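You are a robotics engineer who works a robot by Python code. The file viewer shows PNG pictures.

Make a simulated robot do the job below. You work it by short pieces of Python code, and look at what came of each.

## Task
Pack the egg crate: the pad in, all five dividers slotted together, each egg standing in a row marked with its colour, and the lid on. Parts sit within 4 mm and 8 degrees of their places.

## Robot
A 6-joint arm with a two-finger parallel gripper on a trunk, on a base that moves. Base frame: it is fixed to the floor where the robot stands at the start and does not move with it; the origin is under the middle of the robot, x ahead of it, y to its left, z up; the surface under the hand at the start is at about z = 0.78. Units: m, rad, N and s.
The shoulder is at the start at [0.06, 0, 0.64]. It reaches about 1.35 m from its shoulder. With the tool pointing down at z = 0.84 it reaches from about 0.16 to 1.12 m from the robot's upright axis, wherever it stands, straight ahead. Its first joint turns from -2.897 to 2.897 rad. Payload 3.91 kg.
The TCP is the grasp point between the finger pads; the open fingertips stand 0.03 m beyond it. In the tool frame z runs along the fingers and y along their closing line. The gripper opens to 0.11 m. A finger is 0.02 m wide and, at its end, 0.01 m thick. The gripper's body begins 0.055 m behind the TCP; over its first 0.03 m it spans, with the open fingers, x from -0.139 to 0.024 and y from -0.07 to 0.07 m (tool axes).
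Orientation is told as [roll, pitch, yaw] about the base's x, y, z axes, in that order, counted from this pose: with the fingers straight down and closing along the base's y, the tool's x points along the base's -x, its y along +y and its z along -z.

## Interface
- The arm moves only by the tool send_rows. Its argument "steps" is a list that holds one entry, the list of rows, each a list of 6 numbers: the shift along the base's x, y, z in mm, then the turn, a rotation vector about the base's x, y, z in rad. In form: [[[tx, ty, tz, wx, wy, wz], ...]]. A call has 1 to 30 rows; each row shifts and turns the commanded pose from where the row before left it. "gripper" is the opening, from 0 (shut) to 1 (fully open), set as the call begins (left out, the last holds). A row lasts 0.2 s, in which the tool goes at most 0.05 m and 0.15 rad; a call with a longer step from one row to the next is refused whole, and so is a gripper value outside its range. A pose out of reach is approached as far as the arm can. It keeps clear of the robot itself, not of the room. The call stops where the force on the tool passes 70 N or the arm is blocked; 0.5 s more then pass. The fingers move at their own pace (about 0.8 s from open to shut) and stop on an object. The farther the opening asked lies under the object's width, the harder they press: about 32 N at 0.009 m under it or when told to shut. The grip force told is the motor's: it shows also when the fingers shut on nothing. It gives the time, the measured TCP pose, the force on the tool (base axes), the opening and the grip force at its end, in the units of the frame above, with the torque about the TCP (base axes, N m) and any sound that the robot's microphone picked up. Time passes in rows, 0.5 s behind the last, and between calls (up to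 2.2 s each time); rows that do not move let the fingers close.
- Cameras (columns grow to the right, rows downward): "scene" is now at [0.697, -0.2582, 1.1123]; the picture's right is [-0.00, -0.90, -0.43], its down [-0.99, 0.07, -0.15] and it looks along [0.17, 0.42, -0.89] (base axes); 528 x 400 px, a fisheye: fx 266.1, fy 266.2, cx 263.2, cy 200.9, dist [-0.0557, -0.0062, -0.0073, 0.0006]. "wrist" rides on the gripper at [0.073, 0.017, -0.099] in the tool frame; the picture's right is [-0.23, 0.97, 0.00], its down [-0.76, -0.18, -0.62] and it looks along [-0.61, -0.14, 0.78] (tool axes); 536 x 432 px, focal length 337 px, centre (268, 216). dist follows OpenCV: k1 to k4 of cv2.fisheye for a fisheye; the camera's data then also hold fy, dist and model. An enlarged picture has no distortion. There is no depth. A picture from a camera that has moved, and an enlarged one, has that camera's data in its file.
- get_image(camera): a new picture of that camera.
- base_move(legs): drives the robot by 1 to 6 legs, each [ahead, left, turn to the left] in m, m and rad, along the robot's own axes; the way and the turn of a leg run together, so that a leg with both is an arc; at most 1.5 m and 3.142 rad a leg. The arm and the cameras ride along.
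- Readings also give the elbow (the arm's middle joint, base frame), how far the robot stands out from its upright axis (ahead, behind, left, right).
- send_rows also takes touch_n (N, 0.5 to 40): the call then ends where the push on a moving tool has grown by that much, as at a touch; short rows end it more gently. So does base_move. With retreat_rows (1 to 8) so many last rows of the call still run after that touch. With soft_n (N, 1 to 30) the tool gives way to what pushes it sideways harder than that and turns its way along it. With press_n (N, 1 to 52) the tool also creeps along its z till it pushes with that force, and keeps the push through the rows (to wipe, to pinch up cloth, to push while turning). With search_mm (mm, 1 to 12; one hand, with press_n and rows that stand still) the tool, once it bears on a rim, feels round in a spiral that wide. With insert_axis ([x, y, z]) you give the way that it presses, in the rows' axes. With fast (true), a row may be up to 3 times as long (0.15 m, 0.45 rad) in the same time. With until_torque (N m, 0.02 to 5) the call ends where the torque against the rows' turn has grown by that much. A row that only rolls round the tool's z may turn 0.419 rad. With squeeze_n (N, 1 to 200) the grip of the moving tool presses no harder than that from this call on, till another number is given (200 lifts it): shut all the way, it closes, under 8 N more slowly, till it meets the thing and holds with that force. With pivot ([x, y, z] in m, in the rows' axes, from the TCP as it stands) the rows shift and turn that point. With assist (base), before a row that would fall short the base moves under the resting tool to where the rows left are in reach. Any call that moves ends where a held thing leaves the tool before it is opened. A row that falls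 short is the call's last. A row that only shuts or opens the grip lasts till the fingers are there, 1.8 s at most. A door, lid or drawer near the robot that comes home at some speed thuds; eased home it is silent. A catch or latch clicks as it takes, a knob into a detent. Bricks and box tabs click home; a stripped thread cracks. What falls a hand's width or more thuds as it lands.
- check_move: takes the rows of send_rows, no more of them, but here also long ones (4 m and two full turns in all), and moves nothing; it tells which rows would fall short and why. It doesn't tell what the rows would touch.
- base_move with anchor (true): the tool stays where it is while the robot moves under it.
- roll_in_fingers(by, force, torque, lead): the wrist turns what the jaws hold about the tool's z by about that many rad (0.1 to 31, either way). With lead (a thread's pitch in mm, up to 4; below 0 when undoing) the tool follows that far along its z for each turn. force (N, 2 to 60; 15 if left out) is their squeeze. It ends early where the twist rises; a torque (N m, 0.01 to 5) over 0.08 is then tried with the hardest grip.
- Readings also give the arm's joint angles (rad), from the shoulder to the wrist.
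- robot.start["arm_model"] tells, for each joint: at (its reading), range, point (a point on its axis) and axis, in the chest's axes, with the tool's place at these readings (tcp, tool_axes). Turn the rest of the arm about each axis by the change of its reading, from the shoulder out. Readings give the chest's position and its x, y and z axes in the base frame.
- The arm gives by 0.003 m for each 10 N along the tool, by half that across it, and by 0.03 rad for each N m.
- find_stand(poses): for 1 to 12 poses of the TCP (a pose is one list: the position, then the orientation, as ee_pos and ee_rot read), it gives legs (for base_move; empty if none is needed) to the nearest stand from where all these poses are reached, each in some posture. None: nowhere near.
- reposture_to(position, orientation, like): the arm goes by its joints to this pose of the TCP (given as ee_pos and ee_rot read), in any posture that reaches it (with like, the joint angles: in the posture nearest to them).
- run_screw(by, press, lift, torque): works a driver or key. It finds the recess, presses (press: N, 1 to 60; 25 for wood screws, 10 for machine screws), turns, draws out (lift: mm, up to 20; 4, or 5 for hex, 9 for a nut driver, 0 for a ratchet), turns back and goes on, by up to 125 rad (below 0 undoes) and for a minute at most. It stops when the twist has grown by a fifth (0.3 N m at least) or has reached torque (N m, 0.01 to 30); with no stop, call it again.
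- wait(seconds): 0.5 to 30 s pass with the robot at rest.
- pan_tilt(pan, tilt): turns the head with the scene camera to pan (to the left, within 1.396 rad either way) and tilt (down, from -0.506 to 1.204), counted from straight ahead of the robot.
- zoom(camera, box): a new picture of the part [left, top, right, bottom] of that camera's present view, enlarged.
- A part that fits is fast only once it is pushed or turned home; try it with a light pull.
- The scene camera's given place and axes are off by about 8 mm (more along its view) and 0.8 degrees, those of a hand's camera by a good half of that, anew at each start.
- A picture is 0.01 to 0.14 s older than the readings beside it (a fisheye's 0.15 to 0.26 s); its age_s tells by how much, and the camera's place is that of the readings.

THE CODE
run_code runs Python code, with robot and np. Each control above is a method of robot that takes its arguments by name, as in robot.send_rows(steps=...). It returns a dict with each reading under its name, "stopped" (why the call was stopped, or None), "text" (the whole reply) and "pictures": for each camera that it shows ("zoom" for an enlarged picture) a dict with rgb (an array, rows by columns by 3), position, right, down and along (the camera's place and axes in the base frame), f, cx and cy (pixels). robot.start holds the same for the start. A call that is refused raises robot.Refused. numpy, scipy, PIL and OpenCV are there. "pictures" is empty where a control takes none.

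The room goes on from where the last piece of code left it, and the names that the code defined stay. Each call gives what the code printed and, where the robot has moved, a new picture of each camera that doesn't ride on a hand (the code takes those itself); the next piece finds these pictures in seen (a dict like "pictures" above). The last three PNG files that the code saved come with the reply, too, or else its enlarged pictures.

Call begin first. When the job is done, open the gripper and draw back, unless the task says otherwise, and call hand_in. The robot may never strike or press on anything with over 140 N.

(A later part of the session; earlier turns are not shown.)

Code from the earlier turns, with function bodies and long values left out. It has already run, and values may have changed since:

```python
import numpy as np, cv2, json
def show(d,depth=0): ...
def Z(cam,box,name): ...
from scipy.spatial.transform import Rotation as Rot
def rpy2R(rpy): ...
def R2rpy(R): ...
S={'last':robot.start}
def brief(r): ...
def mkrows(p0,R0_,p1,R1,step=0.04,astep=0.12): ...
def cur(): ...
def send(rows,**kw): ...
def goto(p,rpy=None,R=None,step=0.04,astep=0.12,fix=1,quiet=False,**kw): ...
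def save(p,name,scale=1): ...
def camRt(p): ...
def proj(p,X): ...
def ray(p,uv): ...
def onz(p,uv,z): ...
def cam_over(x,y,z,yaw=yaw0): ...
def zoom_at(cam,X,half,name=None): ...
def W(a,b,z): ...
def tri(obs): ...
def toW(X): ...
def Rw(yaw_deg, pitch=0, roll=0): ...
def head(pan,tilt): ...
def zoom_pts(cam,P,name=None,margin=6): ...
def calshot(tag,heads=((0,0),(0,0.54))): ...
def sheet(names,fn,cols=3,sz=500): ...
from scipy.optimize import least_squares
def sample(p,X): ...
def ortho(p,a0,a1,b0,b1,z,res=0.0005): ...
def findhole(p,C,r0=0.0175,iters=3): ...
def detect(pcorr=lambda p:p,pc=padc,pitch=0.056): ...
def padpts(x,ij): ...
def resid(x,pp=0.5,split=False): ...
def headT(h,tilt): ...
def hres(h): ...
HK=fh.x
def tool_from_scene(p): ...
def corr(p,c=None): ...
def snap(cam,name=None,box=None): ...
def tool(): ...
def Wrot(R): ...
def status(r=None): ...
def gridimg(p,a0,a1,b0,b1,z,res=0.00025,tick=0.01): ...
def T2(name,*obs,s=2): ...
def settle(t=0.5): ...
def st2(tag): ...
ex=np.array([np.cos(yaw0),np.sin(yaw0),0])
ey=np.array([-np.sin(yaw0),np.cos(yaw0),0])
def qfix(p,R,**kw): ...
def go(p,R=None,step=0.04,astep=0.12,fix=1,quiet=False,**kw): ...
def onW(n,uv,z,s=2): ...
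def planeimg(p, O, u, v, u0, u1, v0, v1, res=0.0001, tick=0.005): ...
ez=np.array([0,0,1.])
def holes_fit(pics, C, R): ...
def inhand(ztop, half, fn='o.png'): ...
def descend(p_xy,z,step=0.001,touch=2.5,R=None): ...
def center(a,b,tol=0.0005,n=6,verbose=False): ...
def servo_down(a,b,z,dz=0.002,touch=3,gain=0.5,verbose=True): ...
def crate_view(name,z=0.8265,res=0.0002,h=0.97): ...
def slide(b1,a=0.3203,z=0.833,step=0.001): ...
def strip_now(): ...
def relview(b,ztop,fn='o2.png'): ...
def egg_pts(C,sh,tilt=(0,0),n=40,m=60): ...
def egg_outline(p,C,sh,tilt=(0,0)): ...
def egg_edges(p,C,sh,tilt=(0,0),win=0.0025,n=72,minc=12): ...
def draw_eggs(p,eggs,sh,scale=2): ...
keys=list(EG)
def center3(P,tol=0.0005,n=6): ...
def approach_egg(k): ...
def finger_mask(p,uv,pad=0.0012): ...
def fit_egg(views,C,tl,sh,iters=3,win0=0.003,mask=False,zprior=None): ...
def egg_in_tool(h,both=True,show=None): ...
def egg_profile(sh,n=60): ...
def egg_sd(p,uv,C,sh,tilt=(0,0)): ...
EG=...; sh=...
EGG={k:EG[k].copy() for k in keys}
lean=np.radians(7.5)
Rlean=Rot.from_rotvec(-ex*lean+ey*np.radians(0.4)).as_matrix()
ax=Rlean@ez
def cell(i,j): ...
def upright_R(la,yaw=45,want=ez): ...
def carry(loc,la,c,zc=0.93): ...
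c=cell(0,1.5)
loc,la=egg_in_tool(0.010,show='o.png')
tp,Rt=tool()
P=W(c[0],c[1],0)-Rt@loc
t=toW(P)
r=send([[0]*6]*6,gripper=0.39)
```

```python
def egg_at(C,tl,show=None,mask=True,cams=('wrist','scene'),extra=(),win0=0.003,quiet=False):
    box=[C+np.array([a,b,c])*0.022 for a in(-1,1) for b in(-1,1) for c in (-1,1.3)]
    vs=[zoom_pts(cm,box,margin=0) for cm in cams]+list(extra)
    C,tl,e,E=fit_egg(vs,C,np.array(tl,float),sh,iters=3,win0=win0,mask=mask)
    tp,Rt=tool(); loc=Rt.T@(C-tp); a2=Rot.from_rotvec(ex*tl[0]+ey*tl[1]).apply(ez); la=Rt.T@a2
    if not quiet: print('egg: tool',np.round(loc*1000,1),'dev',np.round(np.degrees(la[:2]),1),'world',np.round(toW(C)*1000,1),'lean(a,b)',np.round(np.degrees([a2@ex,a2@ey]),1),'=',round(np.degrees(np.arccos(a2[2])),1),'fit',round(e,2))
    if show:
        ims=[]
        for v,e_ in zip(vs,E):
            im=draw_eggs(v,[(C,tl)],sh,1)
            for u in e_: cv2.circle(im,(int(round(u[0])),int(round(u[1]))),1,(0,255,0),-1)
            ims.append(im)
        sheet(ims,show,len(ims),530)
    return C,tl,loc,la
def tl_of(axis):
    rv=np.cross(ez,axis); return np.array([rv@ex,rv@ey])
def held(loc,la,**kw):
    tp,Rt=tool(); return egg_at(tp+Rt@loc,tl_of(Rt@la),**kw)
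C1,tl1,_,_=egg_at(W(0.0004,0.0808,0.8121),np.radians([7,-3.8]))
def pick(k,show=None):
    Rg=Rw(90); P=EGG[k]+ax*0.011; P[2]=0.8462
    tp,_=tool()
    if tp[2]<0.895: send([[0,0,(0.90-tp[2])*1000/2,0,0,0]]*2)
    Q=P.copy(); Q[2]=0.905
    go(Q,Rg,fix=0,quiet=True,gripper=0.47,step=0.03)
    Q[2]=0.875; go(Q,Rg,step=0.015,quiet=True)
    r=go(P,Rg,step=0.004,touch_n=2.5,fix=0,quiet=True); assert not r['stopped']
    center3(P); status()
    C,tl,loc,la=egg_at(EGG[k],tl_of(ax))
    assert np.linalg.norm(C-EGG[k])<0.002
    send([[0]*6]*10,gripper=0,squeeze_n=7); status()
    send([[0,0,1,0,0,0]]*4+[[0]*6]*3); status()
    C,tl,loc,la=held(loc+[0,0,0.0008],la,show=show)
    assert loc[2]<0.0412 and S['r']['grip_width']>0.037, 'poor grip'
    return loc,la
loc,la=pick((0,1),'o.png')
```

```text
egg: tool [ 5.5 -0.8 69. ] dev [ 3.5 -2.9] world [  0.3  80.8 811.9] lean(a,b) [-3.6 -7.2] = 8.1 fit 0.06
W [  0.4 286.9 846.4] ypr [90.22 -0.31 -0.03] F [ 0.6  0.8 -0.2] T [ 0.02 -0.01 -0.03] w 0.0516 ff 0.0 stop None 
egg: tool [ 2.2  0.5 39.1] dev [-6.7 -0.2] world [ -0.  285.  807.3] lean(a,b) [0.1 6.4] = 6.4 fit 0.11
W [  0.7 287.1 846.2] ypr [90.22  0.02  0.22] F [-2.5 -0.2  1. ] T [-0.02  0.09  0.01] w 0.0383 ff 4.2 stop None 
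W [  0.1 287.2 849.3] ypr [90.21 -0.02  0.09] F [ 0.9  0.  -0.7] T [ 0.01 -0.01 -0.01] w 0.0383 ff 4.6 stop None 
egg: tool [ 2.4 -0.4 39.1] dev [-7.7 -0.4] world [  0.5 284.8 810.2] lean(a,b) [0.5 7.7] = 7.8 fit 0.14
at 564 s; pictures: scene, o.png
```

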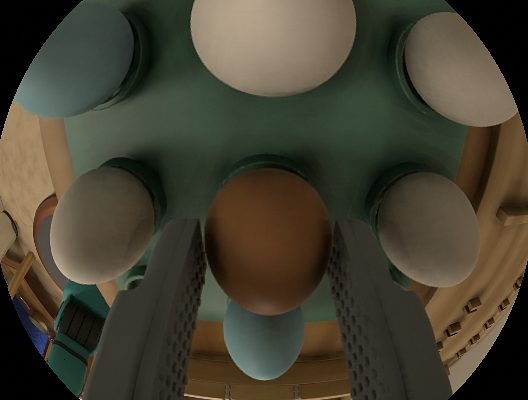

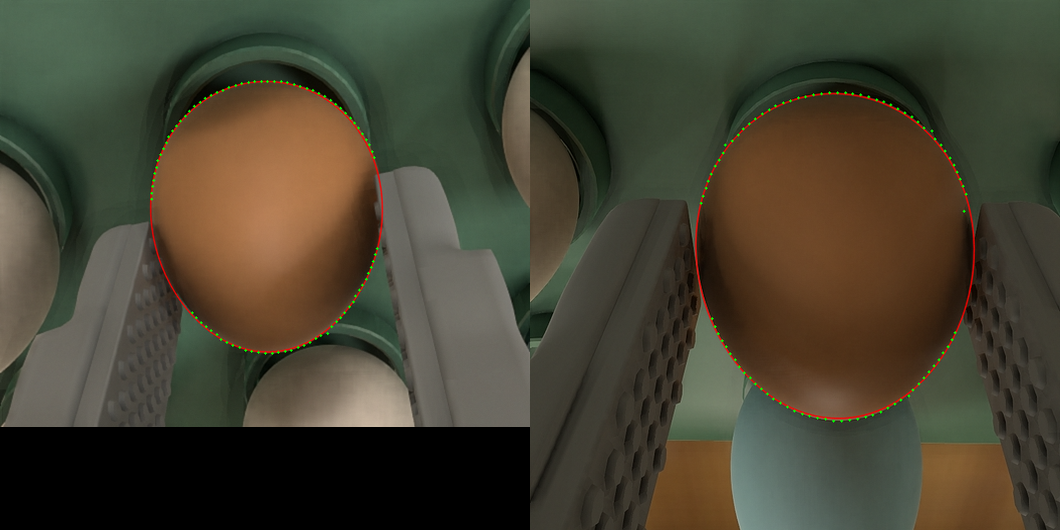

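```python
U135=(-ex+ey)/np.sqrt(2)
def place(loc,la,c,leandeg=6.0,off=0.0024,show=None,yaw=135,u=U135,zrel=0.857,zc=0.93):
    want=ez*np.cos(np.radians(leandeg))+u*np.sin(np.radians(leandeg))
    tp,Rt=tool(); dz=(zc-tp[2])*1000
    send([[0,0,dz*w_,0,0,0]] if False else [[0,0,dz*w_,0,0,0] for w_ in np.array([1,2,3,4,5,5,5,5,4,2])/36])
    assert S['r']['grip_width']>0.037 and not S['r']['stopped'], S['r']['text']
    R=upright_R(la,yaw,want); T=W(c[0],c[1],0)+u*off; P=T-R@loc; P[2]=zc
    tp,Rt=tool(); d=P-tp; rv=Rot.from_matrix(R@Rt.T).as_rotvec()
    n=min(30,max(10,int(np.ceil(np.linalg.norm(d)/0.022)))+4); wgt=np.minimum(1,np.minimum(np.arange(1,n+1),np.arange(n,0,-1))/3.0); wgt/=wgt.sum()
    r=send([list(d*1000*w_)+list(rv*w_) for w_ in wgt]); assert not r['stopped'], r['text']
    P[2]=0.897; go(P,R,step=0.008,quiet=True)
    assert S['r']['grip_width']>0.037
    C,tl,loc,la=held(loc,la)
    tp,Rt=tool(); P=T-Rt@loc; t=toW(P)
    P[2]=0.862; r=go(P,Rt,step=0.004,touch_n=2,fix=0,quiet=True); assert not r['stopped']
    servo_down(t[0],t[1],zrel,dz=0.002,touch=1.5,verbose=False)
    P[2]=zrel
    for i in range(8):
        p0,_=tool(); e=P-p0
        if np.hypot(*e[:2])<0.0004 and abs(e[2])<0.0007: break
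        send([list(e*700)+[0,0,0],[0]*6])
    status(); tp,Rt=tool(); C=tp+Rt@loc; a=Rt@la
    print('release: egg',np.round(toW(C)*1000,1),'lean',np.round(np.degrees([a@ex,a@ey]),1),'aim',np.round(toW(T)[:2]*1000,1))
    r=send([[0]*6]*6,gripper=0.39); 
    for ln in r['text'].split('\n'):
        if 'sound' in ln or 'heard' in ln: print(ln)
    send([[0]*6]*3,gripper=0.44)
    C[2]=0.812
    C,tl,_,_=egg_at(C,tl_of(a),show=show)
    send([[0,0,3,0,0,0]]*4+[[0,0,8,0,0,0]]*4,touch_n=4)
    print('rel. hole',np.round((toW(C)[:2]-c)*1000,1))
    return C,tl
PL={(0,1.5):(C1,tl1)}
PL[1,1.5]=place(loc,la,cell(1,1.5),show='o.png')
egg_at(*PL[1,1.5],show='o2.png');
```

```text
egg: tool [ 2.4 -0.8 38.9] dev [-7.7 -0.5] world [ 55.6  85.1 859.1] lean(a,b) [-4.2  4.5] = 6.2 fit 0.17
W [ 53.8  85.3 856.7] ypr [135.    -1.58  -0.32] F [ 0.1 -0.7 -0.8] T [-0.01  0.02  0.  ] w 0.0383 ff 4.6 stop None 
release: egg [ 55.5  85.  817.8] lean [-4.2  4.5] aim [55.6 84.8]
egg: tool [ 2.8 -0.7 44.4] dev [-8. -1.] world [ 55.5  84.4 812.1] lean(a,b) [-3.9  5.1] = 6.4 fit 0.26
rel. hole [-1.7  1.2]
egg: tool [ 5.2 -0.1 88. ] dev [-7.3  0.4] world [ 56.1  84.5 813.1] lean(a,b) [-4.5  3.6] = 5.8 fit 0.13
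at 584 s; pictures: scene, o.png, o2.png
```

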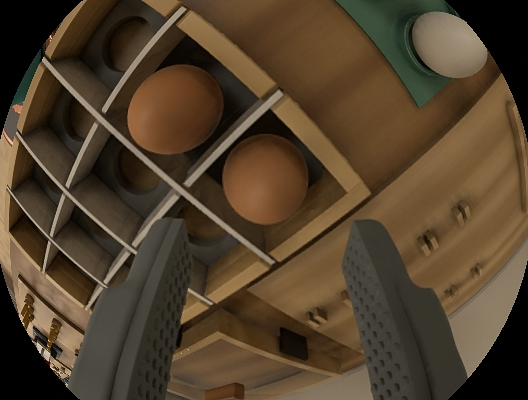

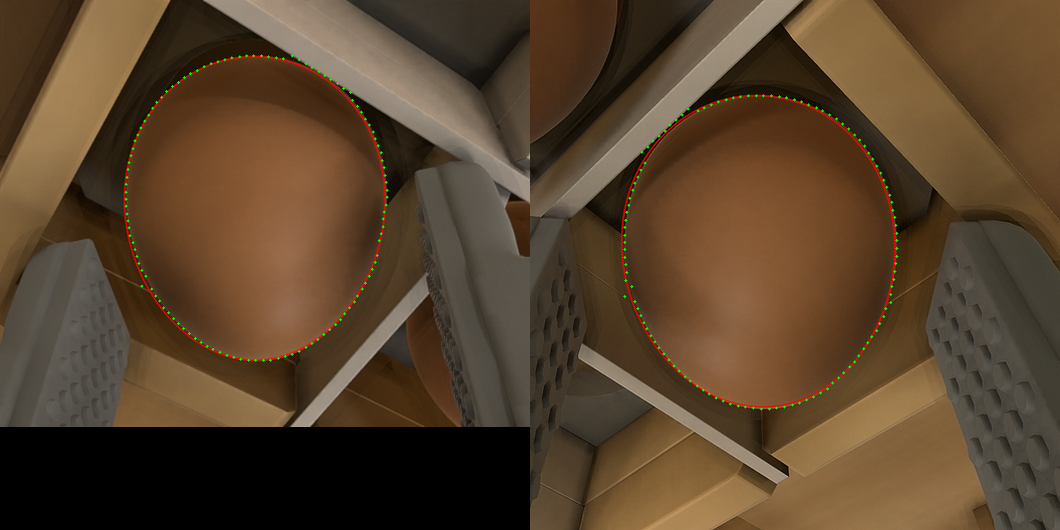

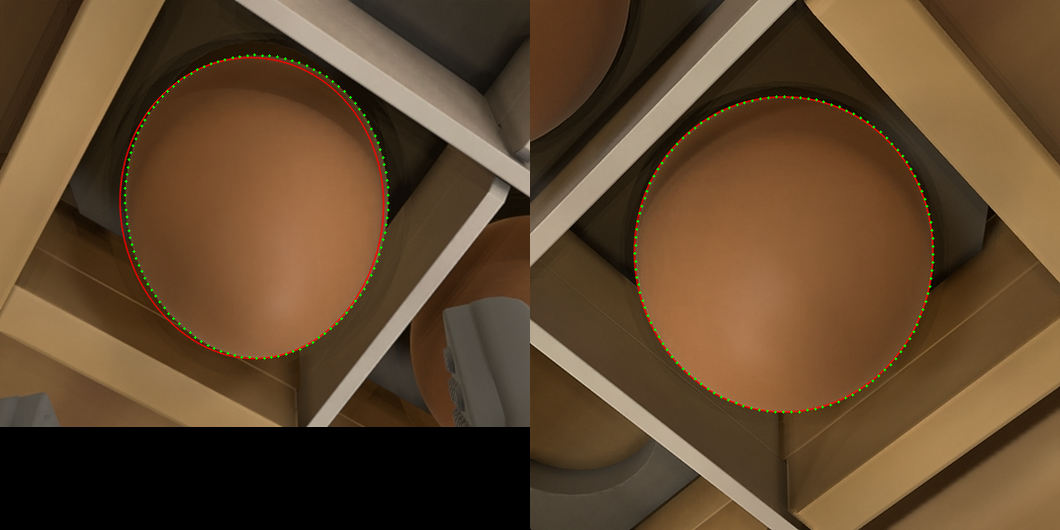

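```python
def panned(p,d):
    if p['cam']!='scene' or 'tool' not in p: return p
    tp,Rt=p['tool']; piv=tp+Rt@HK[:3]; Q=Rot.from_rotvec(Rt[:,0]*d).as_matrix(); q=dict(p)
    q['position']=piv+Q@(p['position']-piv)
    for k_ in ('right','down','along'): q[k_]=Q@p[k_]
    return q
def fit_egg(views,C,tl,sh,iters=3,win0=0.003,mask=False):
    d=0.0
    for it in range(iters):
        E=[egg_edges(panned(v,d),C,sh,tl,win=win0 if it==0 else 0.0012,n=120,minc=8) for v in views]
        if mask: E=[finger_mask(v,e) for v,e in zip(views,E)]
        def res(x):
            return np.concatenate([egg_sd(panned(v,x[5]*5),e,C+x[:3],sh,x[3:5]*30)*1000 for v,e in zip(views,E) if len(e)]+[[x[2]*100,x[5]*5*40]])
        f=least_squares(res,np.r_[0,0,0,np.array(tl)/30,d/5],x_scale=0.001,loss='cauchy',f_scale=0.25)
        C=C+f.x[:3]; tl=f.x[3:5]*30; d=f.x[5]*5
    S['pan_play']=d
    for i,v in enumerate(views): views[i]=panned(v,d)
    return C,tl,np.median(np.abs(f.fun)),E
PL[1,1.5]=egg_at(*PL[1,1.5])[:2]; print(S['pan_play'])
loc,la=pick((1,3),'o.png'); print(S['pan_play'])
```

```text
egg: tool [ 5.4  0.8 88.2] dev [-7.5 -0.3] world [ 55.6  83.8 812.9] lean(a,b) [-4.1  4.3] = 5.9 fit 0.06
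-0.004377742258043095
W [ 66.7 418.1 846.1] ypr [90.23  0.07 -0.05] F [-0.4 -0.7 -1.1] T [ 0.01  0.02 -0.02] w 0.052 ff 0.0 stop None 
egg: tool [ 0.8  0.5 40. ] dev [-7.8 -0.5] world [ 66.3 417.3 806.1] lean(a,b) [0.4 7.9] = 7.9 fit 0.11
W [ 66.9 418.5 846.6] ypr [90.25  0.15  0.14] F [-1.4 -1.   2.8] T [-0.03  0.08  0.03] w 0.0376 ff 8.3 stop None 
W [ 66.9 418.7 849.5] ypr [90.25  0.12  0.06] F [-0.3  0.1 -0.5] T [-0.02  0.    0.02] w 0.0376 ff 8.6 stop None 
egg: tool [ 2.  -0.3 39.3] dev [-7.8  0.6] world [ 67.2 416.6 810.3] lean(a,b) [-0.6  7.9] = 8.0 fit 0.12
-0.001169409776591406
at 596 s; pictures: scene, o.png
```

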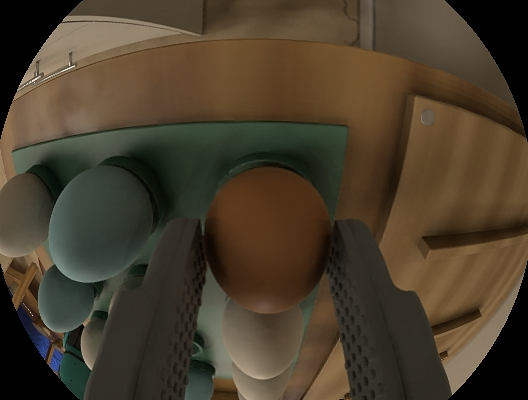

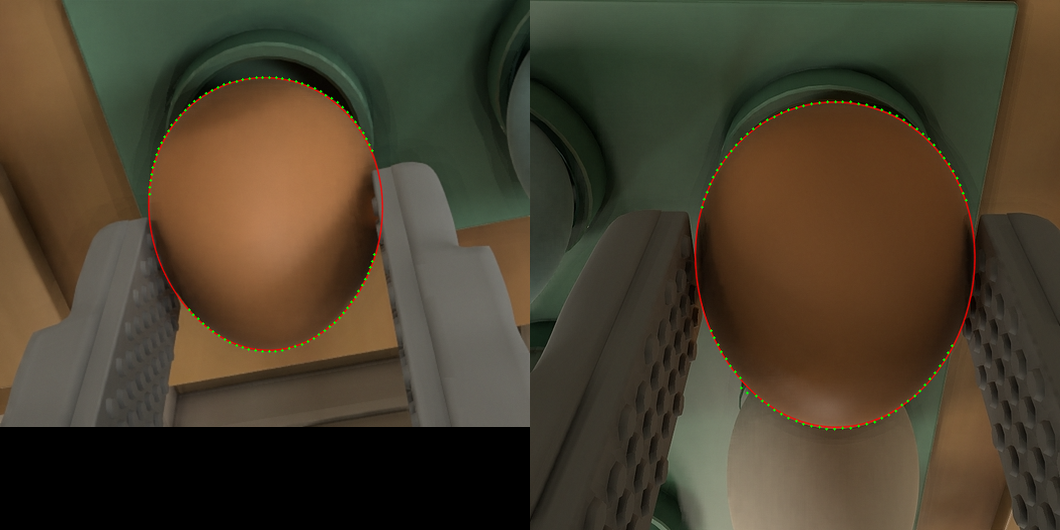

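```python
PL[-1,1.5]=place(loc,la,cell(-1,1.5),leandeg=5.5,off=0.0022,show='o.png')
def pick(k,show=None):
    Rg=Rw(90); P=EGG[k]+ax*0.011-ex*0.0006; P[2]=0.8460
    tp,_=tool()
    if tp[2]<0.895: send([[0,0,(0.90-tp[2])*1000/2,0,0,0]]*2)
    Q=P.copy(); Q[2]=0.905
    go(Q,Rg,fix=0,quiet=True,gripper=0.47,step=0.03)
    Q[2]=0.875; go(Q,Rg,step=0.015,quiet=True)
    r=go(P,Rg,step=0.004,touch_n=2.5,fix=0,quiet=True); assert not r['stopped']
    center3(P); status()
    C,tl,loc,la=egg_at(EGG[k],tl_of(ax))
    assert np.linalg.norm(C-EGG[k])<0.002
    send([[0]*6]*10,gripper=0,squeeze_n=7); status()
    send([[0,0,1,0,0,0]]*4+[[0]*6]*3); status()
    C,tl,loc,la=held(loc+[0,0,0.0005],la,show=show)
    assert loc[2]<0.0405 and S['r']['grip_width']>0.0372, 'poor grip'
    return loc,la
loc,la=pick((1,0),'o2.png')
```

```text
egg: tool [ 2.1 -0.3 39.2] dev [-7.8  0.5] world [-56.3  85.1 856.7] lean(a,b) [-3.7  4. ] = 5.4 fit 0.08
W [-56.9  85.8 857.1] ypr [134.78  -2.44   0.67] F [ 0.7  0.2 -0.4] T [-0.03 -0.01 -0.01] w 0.0376 ff 8.0 stop None 
release: egg [-56.7  85.3 817.9] lean [-3.7  4. ] aim [-56.5  85.3]
egg: tool [ 2.6 -0.5 44.5] dev [-8.1  0.6] world [-56.5  85.  812.1] lean(a,b) [-3.9  4.2] = 5.7 fit 0.08
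rel. hole [-1.6  1.3]
W [ 65.7 221.  846.1] ypr [90.07 -0.29  0.15] F [ 0.9  0.2 -0.3] T [ 0.02 -0.02  0.01] w 0.0517 ff 0.0 stop None 
egg: tool [ 2.6 -0.5 38.5] dev [-7.4  0.1] world [ 66.1 218.5 807.5] lean(a,b) [0.  7.1] = 7.1 fit 0.08
W [ 65.2 220.9 845.8] ypr [90.05 -0.05 -0.24] F [ 1. -1.  1.] T [ 0.    0.   -0.02] w 0.0382 ff 5.4 stop None 
W [ 65.7 220.8 849.6] ypr [90.05 -0.06 -0.22] F [ 0.1 -0.3 -0.9] T [ 0.01 -0.02  0.  ] w 0.0382 ff 6.0 stop None 
egg: tool [ 2.1 -0.4 38.8] dev [-7.5  0.2] world [ 66.2 218.6 810.8] lean(a,b) [-0.5  7.4] = 7.5 fit 0.12
at 626 s; pictures: scene, o.png, o2.png
```

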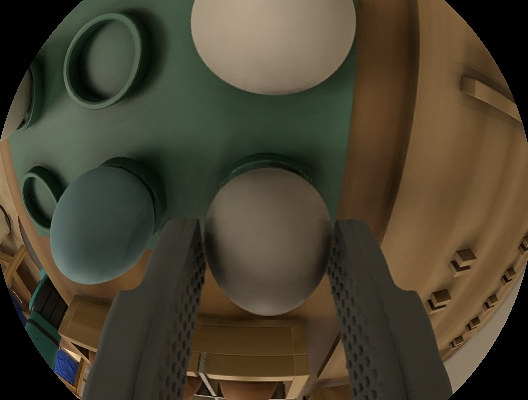

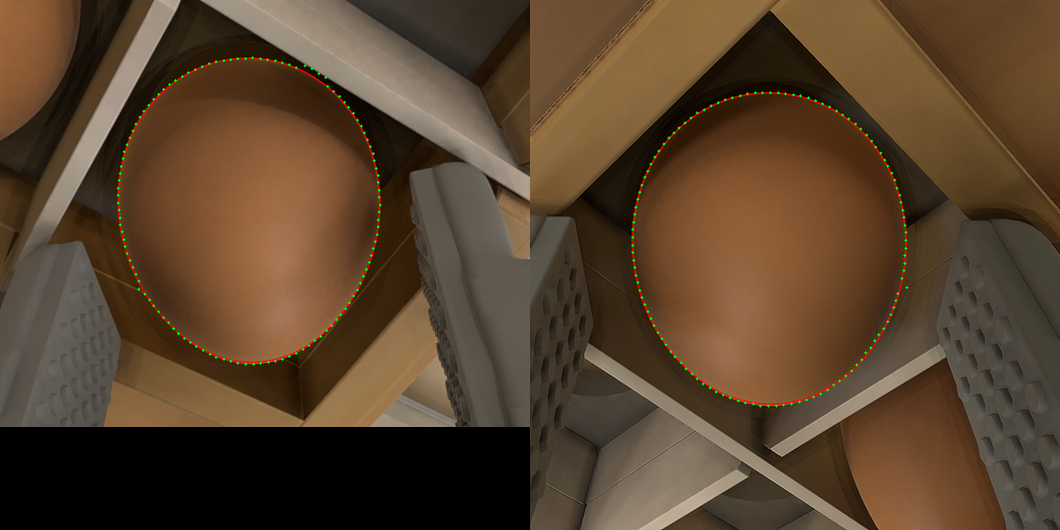

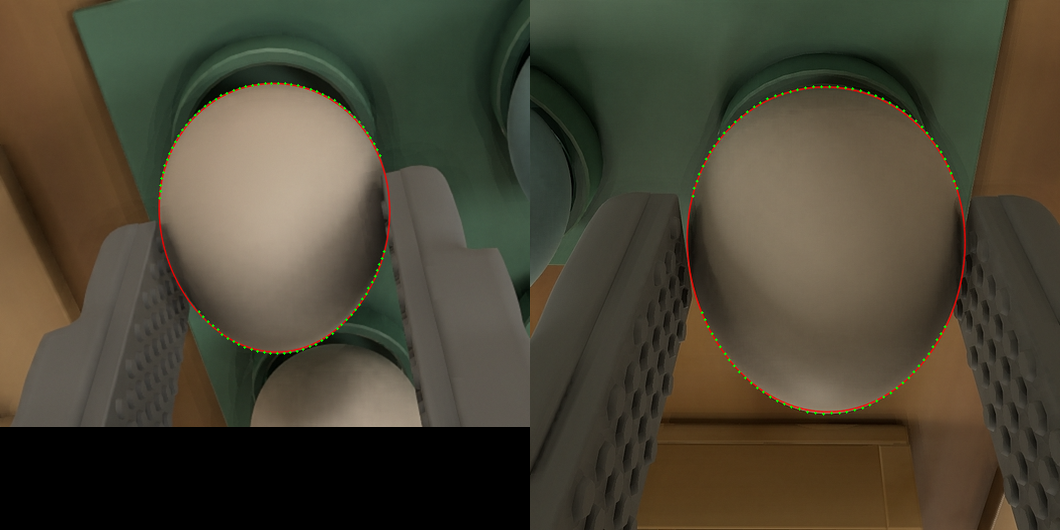

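```python
PL[1,0.5]=place(loc,la,cell(1,0.5),leandeg=5.5,off=0.0022)
for k,cl in [((1,1),(0,0.5)),((-1,1),(-1,0.5))]:
    print('---',k,cl)
    loc,la=pick(k)
    PL[cl]=place(loc,la,cell(*cl),leandeg=5.5,off=0.0022,show='o.png')
```

```text
egg: tool [ 2.2 -0.3 38.7] dev [-7.5  0.1] world [ 54.6  28.  859. ] lean(a,b) [-3.5  3.9] = 5.3 fit 0.1
W [ 55.   29.2 856.7] ypr [135.17  -2.24   0.44] F [-0.4  0.4 -0.1] T [ 0.   -0.01  0.  ] w 0.0382 ff 5.1 stop None 
release: egg [ 55.5  28.8 817.9] lean [-3.5  4. ] aim [55.4 28.6]
egg: tool [ 2.5 -0.8 44.8] dev [-7.5  0.7] world [ 55.4  28.5 812.1] lean(a,b) [-3.9  3.6] = 5.3 fit 0.08
rel. hole [-1.5  1.5]
--- (1, 1) (0, 0.5)
W [ 66.  286.2 845.7] ypr [90.11  0.01 -0.09] F [-0.3 -0.1  0.3] T [ 0.01 -0.03  0.  ] w 0.051 ff 0.1 stop None 
egg: tool [ 1.2 -0.5 38.4] dev [-6.9 -0.4] world [ 66.6 285.  807.3] lean(a,b) [0.3 6.9] = 6.9 fit 0.11
W [ 65.5 286.6 845.8] ypr [90.1   0.12  0.02] F [ 0.4 -0.9  0.3] T [-0.01  0.02  0.  ] w 0.0385 ff 6.1 stop None 
W [ 66.6 286.3 849.6] ypr [90.1   0.12  0.02] F [-0.2  0.9 -1.2] T [-0.01 -0.02 -0.02] w 0.0385 ff 7.2 stop None 
egg: tool [ 1.4 -0.4 38.6] dev [-7.5 -0.3] world [ 67.  284.7 811.1] lean(a,b) [0.3 7.7] = 7.7 fit 0.14
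egg: tool [ 1.5 -0.4 38.5] dev [-7.6 -0.5] world [ -1.4  29.  858.3] lean(a,b) [-3.7  4. ] = 5.4 fit 0.11
W [ -1.4  28.3 857.5] ypr [135.18  -2.17  -0.25] F [-0.7 -0.3 -0.9] T [-0.   -0.02 -0.02] w 0.0385 ff 6.5 stop None 
release: egg [ -1.   28.7 818.9] lean [-3.7  4. ] aim [-0.7 28.9]
egg: tool [ 1.1 -0.9 45. ] dev [-8.3 -0.8] world [ -1.   28.8 812.1] lean(a,b) [-3.9  4.8] = 6.2 fit 0.08
rel. hole [-1.8  1.4]
--- (-1, 1) (-1, 0.5)
W [-65.7 286.7 846.2] ypr [89.94 -0.23  0.03] F [0.3 0.1 0.1] T [-0.01  0.02  0.03] w 0.0513 ff 0.0 stop None 
egg: tool [ 2.3 -0.1 39.1] dev [-8.1 -0.2] world [-65.7 284.6 807.1] lean(a,b) [0.3 7.8] = 7.9 fit 0.08
W [-66.5 287.  845.5] ypr [89.96 -0.01 -0.38] F [ 0.1 -0.1 -0.2] T [ 0.01  0.   -0.01] w 0.0383 ff 6.5 stop None 
W [-65.8 286.5 849.6] ypr [89.96 -0.   -0.38] F [-0.5  0.1 -0.8] T [ 0.01 -0.02  0.  ] w 0.0383 ff 5.8 stop None 
egg: tool [ 2.1 -0.4 38.6] dev [-7.8  0. ] world [-65.2 284.4 811.1] lean(a,b) [-0.4  7.8] = 7.9 fit 0.14
egg: tool [ 2.1 -0.3 38.5] dev [-7.9 -0.1] world [-57.6  29.2 858.7] lean(a,b) [-3.9  4.1] = 5.7 fit 0.1
W [-57.7  29.5 857.1] ypr [135.14  -2.31   0.13] F [-0.5  0.3 -0.8] T [ 0.01 -0.01 -0.03] w 0.0383 ff 6.3 stop None 
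release: egg [-57.1  29.3 818.6] lean [-3.9  4.1] aim [-56.8  29.2]
egg: tool [ 2.1  1.2 44.8] dev [-8.4  1.7] world [-57.6  28.6 812.2] lean(a,b) [-5.3  3.3] = 6.3 fit 0.09
rel. hole [-2.4  0.9]
at 709 s; pictures: scene, o.png
```

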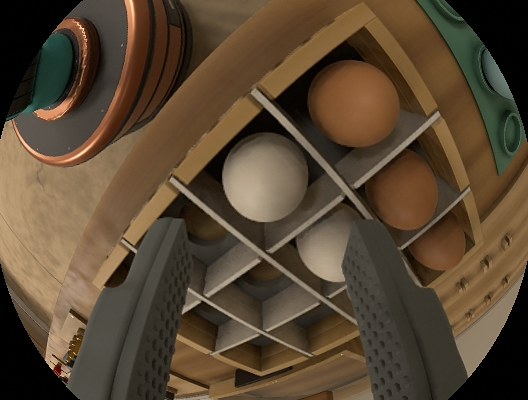

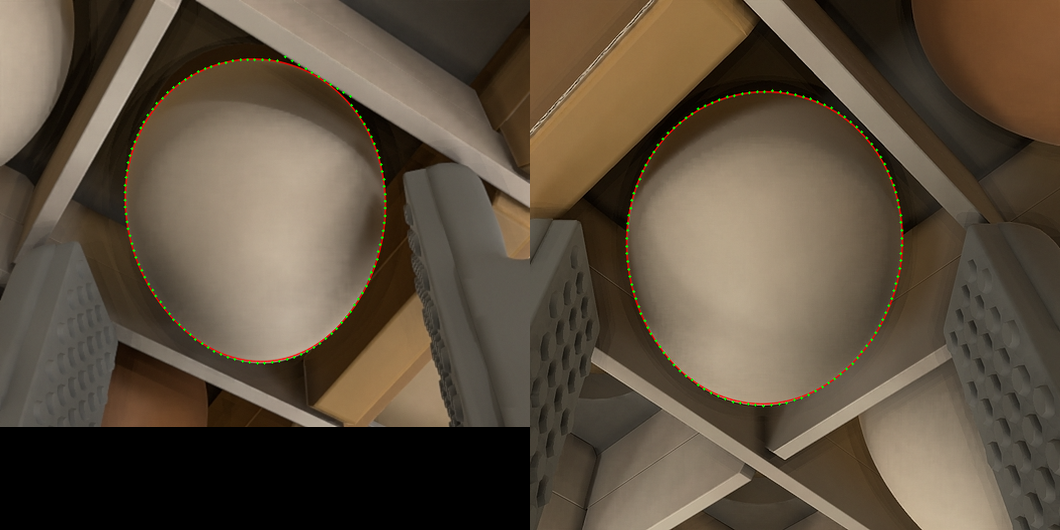

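```python
for k,cl in [((0,0),(1,-0.5)),((-1,2),(0,-0.5)),((0,3),(-1,-0.5))]:
    print('---',k,cl)
    loc,la=pick(k)
    PL[cl]=place(loc,la,cell(*cl),leandeg=5.3,off=0.0022,show='o.png',zrel=0.8567)
```

```text
--- (0, 0) (1, -0.5)
W [ -0.3 220.  846.3] ypr [89.92  0.05 -0.  ] F [-0.3 -0.1  0.3] T [ 0.   -0.01  0.01] w 0.0515 ff 0.1 stop None 
egg: tool [ 1.5 -0.4 38.7] dev [-6.8  0.1] world [  0.1 218.5 807.6] lean(a,b) [-0.1  6.9] = 6.9 fit 0.08
W [  0.2 219.8 846.2] ypr [89.92 -0.06  0.11] F [0.  0.8 0.5] T [ 0.   -0.01 -0.03] w 0.0379 ff 4.9 stop None 
W [ -0.1 219.7 849.5] ypr [89.92 -0.06  0.1 ] F [-0.6  0.4 -1.2] T [0.01 0.03 0.02] w 0.0379 ff 4.5 stop None 
egg: tool [ 1.1 -0.4 39.2] dev [-7.2 -0.2] world [  0.2 218.7 810.3] lean(a,b) [0.3 7.1] = 7.1 fit 0.12
egg: tool [ 1.2 -0.3 39.1] dev [-7.3 -0.5] world [ 55.2 -28.1 857.2] lean(a,b) [-3.7  3.9] = 5.4 fit 0.1
W [ 54.9 -28.  856.1] ypr [135.07  -1.91  -0.37] F [0.7 0.6 0.4] T [-0.01 -0.02 -0.02] w 0.0379 ff 4.8 stop None 
release: egg [ 55.2 -27.5 817. ] lean [-3.7  3.9] aim [ 55.1 -27.5]
egg: tool [-0.1  0.4 44.1] dev [-9.5  0.4] world [ 54.6 -27.3 811.9] lean(a,b) [-5.8  4.8] = 7.6 fit 0.09
rel. hole [-2.   1.8]
--- (-1, 2) (0, -0.5)
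W [-66.2 352.  845.7] ypr [89.86 -0.19 -0.22] F [0.3 0.7 0.9] T [0.   0.07 0.01] w 0.052 ff 0.1 stop None 
egg: tool [ 1.1 -0.3 38.8] dev [-7.2 -0.3] world [-65.7 351.  807. ] lean(a,b) [0.1 7. ] = 7.0 fit 0.08
W [-66.3 352.3 845.9] ypr [89.84  0.07  0.22] F [ 0.6  0.2 -0.2] T [-0.01  0.02 -0.02] w 0.0384 ff 4.6 stop None 
W [-66.8 352.6 849.7] ypr [89.85  0.06  0.22] F [-0.3 -0.3  0.2] T [-0.01  0.01  0.  ] w 0.0384 ff 4.8 stop None 
egg: tool [ 1.3 -0.4 38.7] dev [-7.4  0.2] world [-66.5 351.3 811. ] lean(a,b) [0.1 7.4] = 7.4 fit 0.14
egg: tool [ 1.4 -0.3 38.6] dev [-7.3 -0.1] world [ -1.6 -26.6 858.2] lean(a,b) [-3.5  3.7] = 5.1 fit 0.09
W [ -0.8 -27.6 856.8] ypr [134.76  -2.17   0.03] F [-0.5 -0.2 -0.7] T [-0.01 -0.    0.02] w 0.0384 ff 5.2 stop None 
release: egg [ -0.6 -27.4 818.1] lean [-3.5  3.7] aim [ -1.  -27.2]
egg: tool [ 1.  -0.2 44.5] dev [-9.5  1.5] world [ -1.6 -27.2 812.1] lean(a,b) [-6.2  4.2] = 7.5 fit 0.09
rel. hole [-2.1  1.6]
--- (0, 3) (-1, -0.5)
W [ -0.1 418.3 846.5] ypr [89.66 -0.27  0.  ] F [ 0.4  0.6 -0.3] T [ 0.01  0.03 -0.01] w 0.0516 ff 0.0 stop None 
egg: tool [ 1.4 -0.3 39.5] dev [-7.  -0.3] world [  0.2 417.  807. ] lean(a,b) [0.3 6.7] = 6.8 fit 0.09
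W [ -0.3 418.7 846.6] ypr [89.66  0.03  0.13] F [-0.7 -0.9  2.3] T [-0.02  0.02 -0.03] w 0.0372 ff 6.6 stop None 
W [ -0.3 418.9 850.3] ypr [89.66  0.01  0.1 ] F [-0.3  0.3 -0.7] T [ 0.02 -0.03 -0.01] w 0.0372 ff 6.6 stop None 
egg: tool [ 1.9 -0.4 39.7] dev [-7.3  0.5] world [  0.  417.1 810.6] lean(a,b) [-0.4  7.3] = 7.3 fit 0.11
Traceback (most recent call last):
  File "code72", line 4, in <module>
    loc,la=pick(k)
           ~~~~^^^
  File "code70", line 17, in pick
    assert loc[2]<0.0405 and S['r']['grip_width']>0.0372, 'poor grip'
           ^^^^^^^^^^^^^^^^^^^^^^^^^^^^^^^^^^^^^^^^^^^^^
AssertionError: poor grip
at 792 s; pictures: scene, o.png
```

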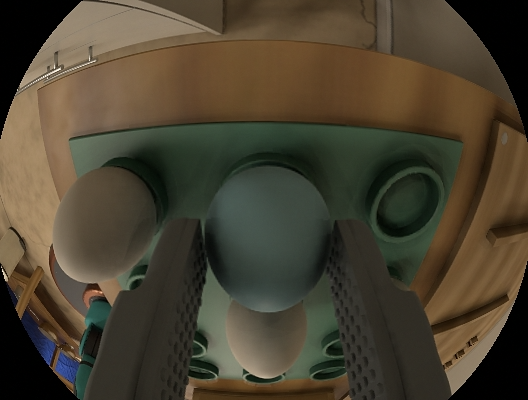

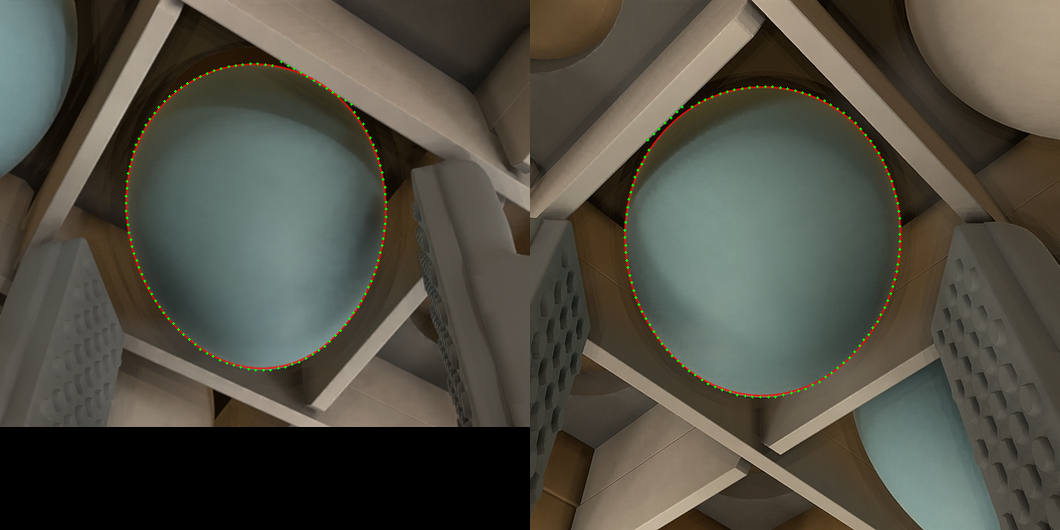

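```python
send([[0,0,-1,0,0,0]]*4,touch_n=2); status()
send([[0]*6]*6,gripper=0.47); status()
k=(0,3); C,tl,loc,la=egg_at(EGG[k],tl_of(ax))
a_=Rot.from_rotvec(ex*tl[0]+ey*tl[1]).apply(ez)
P=C+a_*0.011-ex*0.0003; P[2]=0.8452; center3(P); status()
C,tl,loc,la=egg_at(C,tl)
send([[0]*6]*10,gripper=0,squeeze_n=7); status()
send([[0,0,1,0,0,0]]*4+[[0]*6]*3); status()
C,tl,loc,la=held(loc+[0,0,0.0005],la)
assert loc[2]<0.0395 and S['r']['grip_width']>0.0375
PL[-1,-0.5]=place(loc,la,cell(-1,-0.5),leandeg=5.3,off=0.0026,show='o.png',zrel=0.8567)
```

```text
W [ -1.3 419.  847.4] ypr [89.66  0.03  0.09] F [0.4 0.2 0.7] T [-0.01 -0.02 -0.01] w 0.0372 ff 6.4 stop None 
W [ -1.2 418.9 846.8] ypr [89.66 -0.38  0.12] F [ 0.3 -0.3 -0.4] T [ 0.    0.   -0.01] w 0.051 ff 0.0 stop None 
egg: tool [ 2.2 -1.6 39.9] dev [-7.8 -1.6] world [  0.3 416.9 806.9] lean(a,b) [1.8 7.4] = 7.6 fit 0.09
W [  0.3 418.3 844.8] ypr [89.66 -0.38  0.12] F [ 0.3  0.  -0.2] T [-0.06 -0.05 -0.01] w 0.051 ff 0.2 stop None 
egg: tool [ 1.4  0.  38.4] dev [-8.2 -1.6] world [  0.2 417.2 806.4] lean(a,b) [1.8 7.8] = 8.0 fit 0.09
W [ -0.2 418.6 845.4] ypr [89.64 -0.08  0.06] F [ 0.   0.  -0.1] T [ 0.01  0.01 -0.04] w 0.0384 ff 6.6 stop None 
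W [  0.1 417.9 848.9] ypr [89.64 -0.12  0.08] F [ 0.2  0.6 -1.4] T [-0.01  0.02 -0.03] w 0.0384 ff 6.9 stop None 
egg: tool [ 1.8 -0.3 38.5] dev [-7.9 -2.2] world [  0.3 416.2 810.4] lean(a,b) [2.4 7.8] = 8.1 fit 0.11
egg: tool [ 1.8 -0.2 38.4] dev [-8.2 -2.5] world [-57.2 -26.8 859.9] lean(a,b) [-3.8  4.3] = 5.8 fit 0.09
W [-58.7 -27.8 856.6] ypr [135.41  -2.53  -2.14] F [0.4 1.4 0.3] T [ 0.02  0.06 -0.08] w 0.0384 ff 6.8 stop None 
release: egg [-57.5 -26.7 818.1] lean [-3.8  4.3] aim [-57.4 -26.6]
egg: tool [ 2.1 -0.3 45.1] dev [-9.  -2.8] world [-57.5 -26.8 811.9] lean(a,b) [-4.3  4.8] = 6.4 fit 0.07
rel. hole [-1.9  1.7]
at 822 s; pictures: scene, o.png
```

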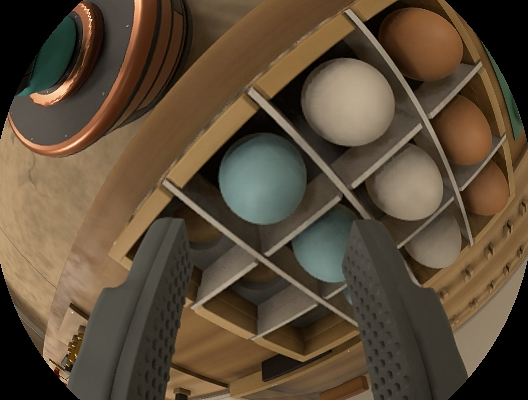

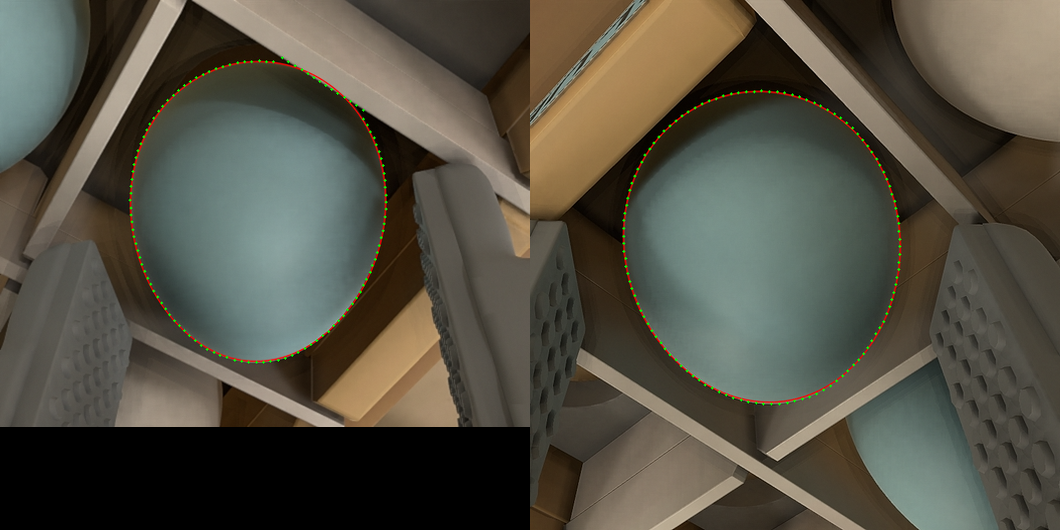

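```python
def pick(k,show=None):
    Rg=Rw(90); P=EGG[k]+ax*0.011-ex*0.0005; P[2]=0.8456
    tp,_=tool()
    if tp[2]<0.895: send([[0,0,(0.90-tp[2])*1000/2,0,0,0]]*2)
    Q=P.copy(); Q[2]=0.905
    go(Q,Rg,fix=0,quiet=True,gripper=0.47,step=0.03)
    Q[2]=0.875; go(Q,Rg,step=0.015,quiet=True)
    r=go(P,Rg,step=0.004,touch_n=2.5,fix=0,quiet=True); assert not r['stopped']
    center3(P); status()
    C,tl,loc,la=egg_at(EGG[k],tl_of(ax))
    assert np.linalg.norm(C-EGG[k])<0.002
    send([[0]*6]*10,gripper=0,squeeze_n=7); status()
    send([[0,0,1,0,0,0]]*4+[[0]*6]*3); status()
    C,tl,loc,la=held(loc+[0,0,0.0005],la,show=show)
    assert loc[2]<0.0400 and S['r']['grip_width']>0.0373, 'poor grip'
    return loc,la
for k,cl in [((1,2),(1,-1.5)),((0,2),(0,-1.5)),((-1,3),(-1,-1.5))]:
    print('---',k,cl)
    loc,la=pick(k)
    PL[cl]=place(loc,la,cell(*cl),leandeg=5.2,off=0.0026,show='o.png',zrel=0.8567)
```

```text
--- (1, 2) (1, -1.5)
W [ 66.2 352.4 845.9] ypr [89.86  0.06 -0.33] F [-0.4 -0.3  0. ] T [-0.01  0.01  0.02] w 0.051 ff 0.0 stop None 
egg: tool [ 1.1  0.2 39. ] dev [-7. -1.] world [ 66.3 351.2 806.9] lean(a,b) [0.7 7. ] = 7.1 fit 0.15
W [ 66.5 352.8 846. ] ypr [89.87  0.18 -0.19] F [-0.7  0.  -0.2] T [-0.02  0.01 -0.02] w 0.0383 ff 8.1 stop None 
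W [ 66.  353.1 849.5] ypr [89.87  0.18 -0.22] F [ 0.5  0.3 -1.6] T [-0.01 -0.02  0.02] w 0.0383 ff 7.7 stop None 
egg: tool [ 1.9 -0.4 38.6] dev [-7.  -0.5] world [ 66.5 351.1 810.9] lean(a,b) [0.3 7.2] = 7.2 fit 0.14
egg: tool [ 2.  -0.4 38.5] dev [-7.2 -0.6] world [ 53.6 -83.3 858.7] lean(a,b) [-3.6  3.8] = 5.2 fit 0.1
W [ 53.5 -83.  857. ] ypr [134.95  -1.97  -0.42] F [-0.5 -0.2 -0.2] T [-0.02 -0.03  0.02] w 0.0383 ff 7.7 stop None 
release: egg [ 54.4 -83.  818.4] lean [-3.6  3.8] aim [ 54.5 -83.3]
egg: tool [ 3.1  2.1 45.8] dev [40.   0.6] world [ 53.7 -85.2 810.8] lean(a,b) [ 28.7 -29.9] = 46.3 fit 0.25
rel. hole [-2.7 -0.1]
--- (0, 2) (0, -1.5)
W [ -0.4 352.5 845.5] ypr [90.3   0.13 -0.37] F [ 0.7  0.2 -0.5] T [-0.    0.01  0.  ] w 0.0514 ff 0.2 stop None 
egg: tool [ 0.9 -0.4 40. ] dev [-9.3 -0.6] world [  0.2 351.5 805.5] lean(a,b) [0.2 9.4] = 9.5 fit 0.13
W [  0.2 352.5 845.8] ypr [90.33  0.26 -0.27] F [ 0.8 -0.3 -1. ] T [-0.01 -0.03  0.03] w 0.0382 ff 7.8 stop None 
W [  0.3 352.4 849.3] ypr [90.33  0.26 -0.26] F [-0.1 -0.  -0.8] T [-0.01 -0.   -0.02] w 0.0382 ff 8.3 stop None 
egg: tool [ 1.3 -0.4 38.5] dev [-7.2 -0.4] world [  0.9 351.  810.8] lean(a,b) [0.1 7.5] = 7.5 fit 0.12
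egg: tool [ 1.3 -0.3 38.4] dev [-7.2 -0.7] world [ -1.5 -82.9 858. ] lean(a,b) [-3.4  3.7] = 5.1 fit 0.09
W [ -1.7 -83.6 856.1] ypr [134.95  -2.22  -0.48] F [ 0.4  0.2 -1.2] T [-0.02  0.    0.02] w 0.0382 ff 8.0 stop None 
release: egg [ -1.4 -83.  817.7] lean [-3.4  3.7] aim [ -1.6 -83. ]
egg: tool [ 0.6  0.  44.5] dev [-10.1  -0.8] world [ -1.9 -82.8 811.9] lean(a,b) [-5.2  5.9] = 7.9 fit 0.09
rel. hole [-2.2  2. ]
--- (-1, 3) (-1, -1.5)
W [-66.2 418.5 845.8] ypr [90.13  0.1   0.31] F [0.1 0.5 0.1] T [-0.02  0.01  0.  ] w 0.0509 ff 0.1 stop None 
egg: tool [ 1.7 -0.7 38.4] dev [-6.9  0.3] world [-65.8 416.7 807.4] lean(a,b) [0. 7.] = 7.0 fit 0.08
W [-65.8 418.6 846. ] ypr [90.11  0.14  0.17] F [-0.6 -0.3  1.7] T [-0.05  0.04  0.  ] w 0.0381 ff 6.3 stop None 
W [-65.7 418.2 849.6] ypr [90.12  0.08  0.13] F [-0.2  0.1 -0.7] T [0.01 0.   0.01] w 0.0381 ff 6.0 stop None 
egg: tool [ 1.6 -0.3 39. ] dev [-7.2 -0.5] world [-65.5 416.6 810.6] lean(a,b) [0.6 7.3] = 7.3 fit 0.11
egg: tool [ 1.6 -0.3 38.9] dev [-7.5 -0.6] world [-58.  -83.3 857.4] lean(a,b) [-3.6  4.1] = 5.5 fit 0.1
W [-57.9 -83.1 856. ] ypr [135.15  -2.    -0.19] F [-0.8 -0.3 -0.8] T [-0.01  0.04  0.  ] w 0.0381 ff 5.9 stop None 
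release: egg [-57.4 -82.9 817.1] lean [-3.6  4.1] aim [-57.7 -82.7]
egg: tool [ 1.8 -0.9 43.7] dev [-8.6 -1.3] world [-57.7 -82.5 812.2] lean(a,b) [-3.8  5.4] = 6.6 fit 0.08
rel. hole [-1.9  2. ]
at 926 s; pictures: scene, o.png
```

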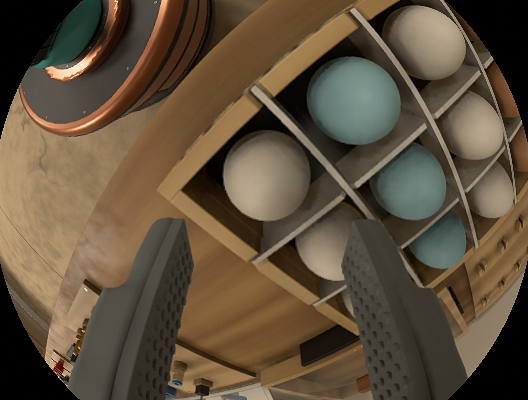

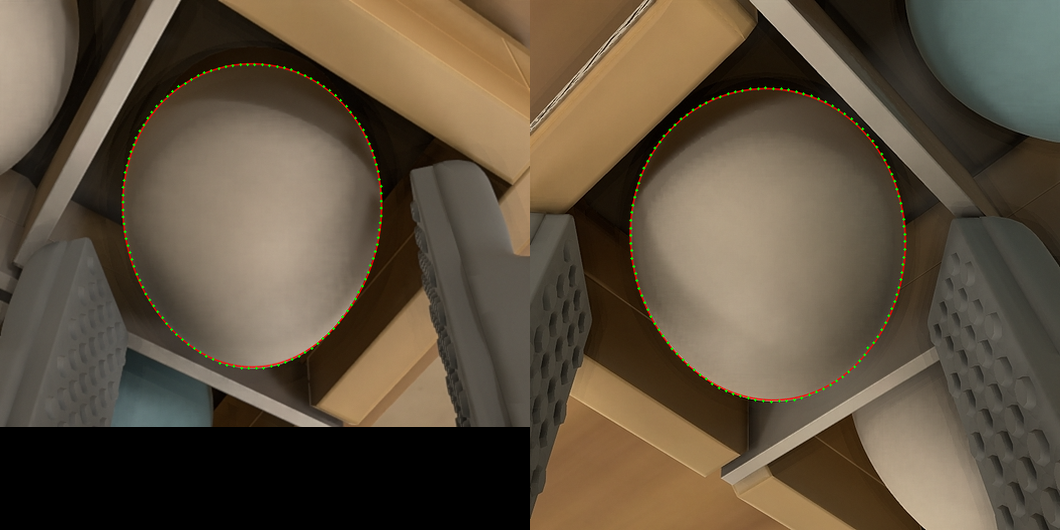

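```python
go(W(-0.06,-0.07,0.96),Rw(135),fix=0,quiet=True)
go(W(-0.11,0.0,0.98),Rw(0),fix=0,quiet=True)
p=crate_view('k6',0.8265,h=0.98)
go(W(-0.36,0.0,0.90),Rw(0,np.radians(-30),0),fix=0,quiet=True); head(0,-0.5)
z=zoom_pts('scene',[W(a,b,zz) for a in(-0.09,0.1) for b in(-0.12,0.12) for zz in (0.78,0.85)],'k7',0); save(z,'z1.png',2)
```

```text
at 938 s; pictures: scene, o.png, z1.png
```

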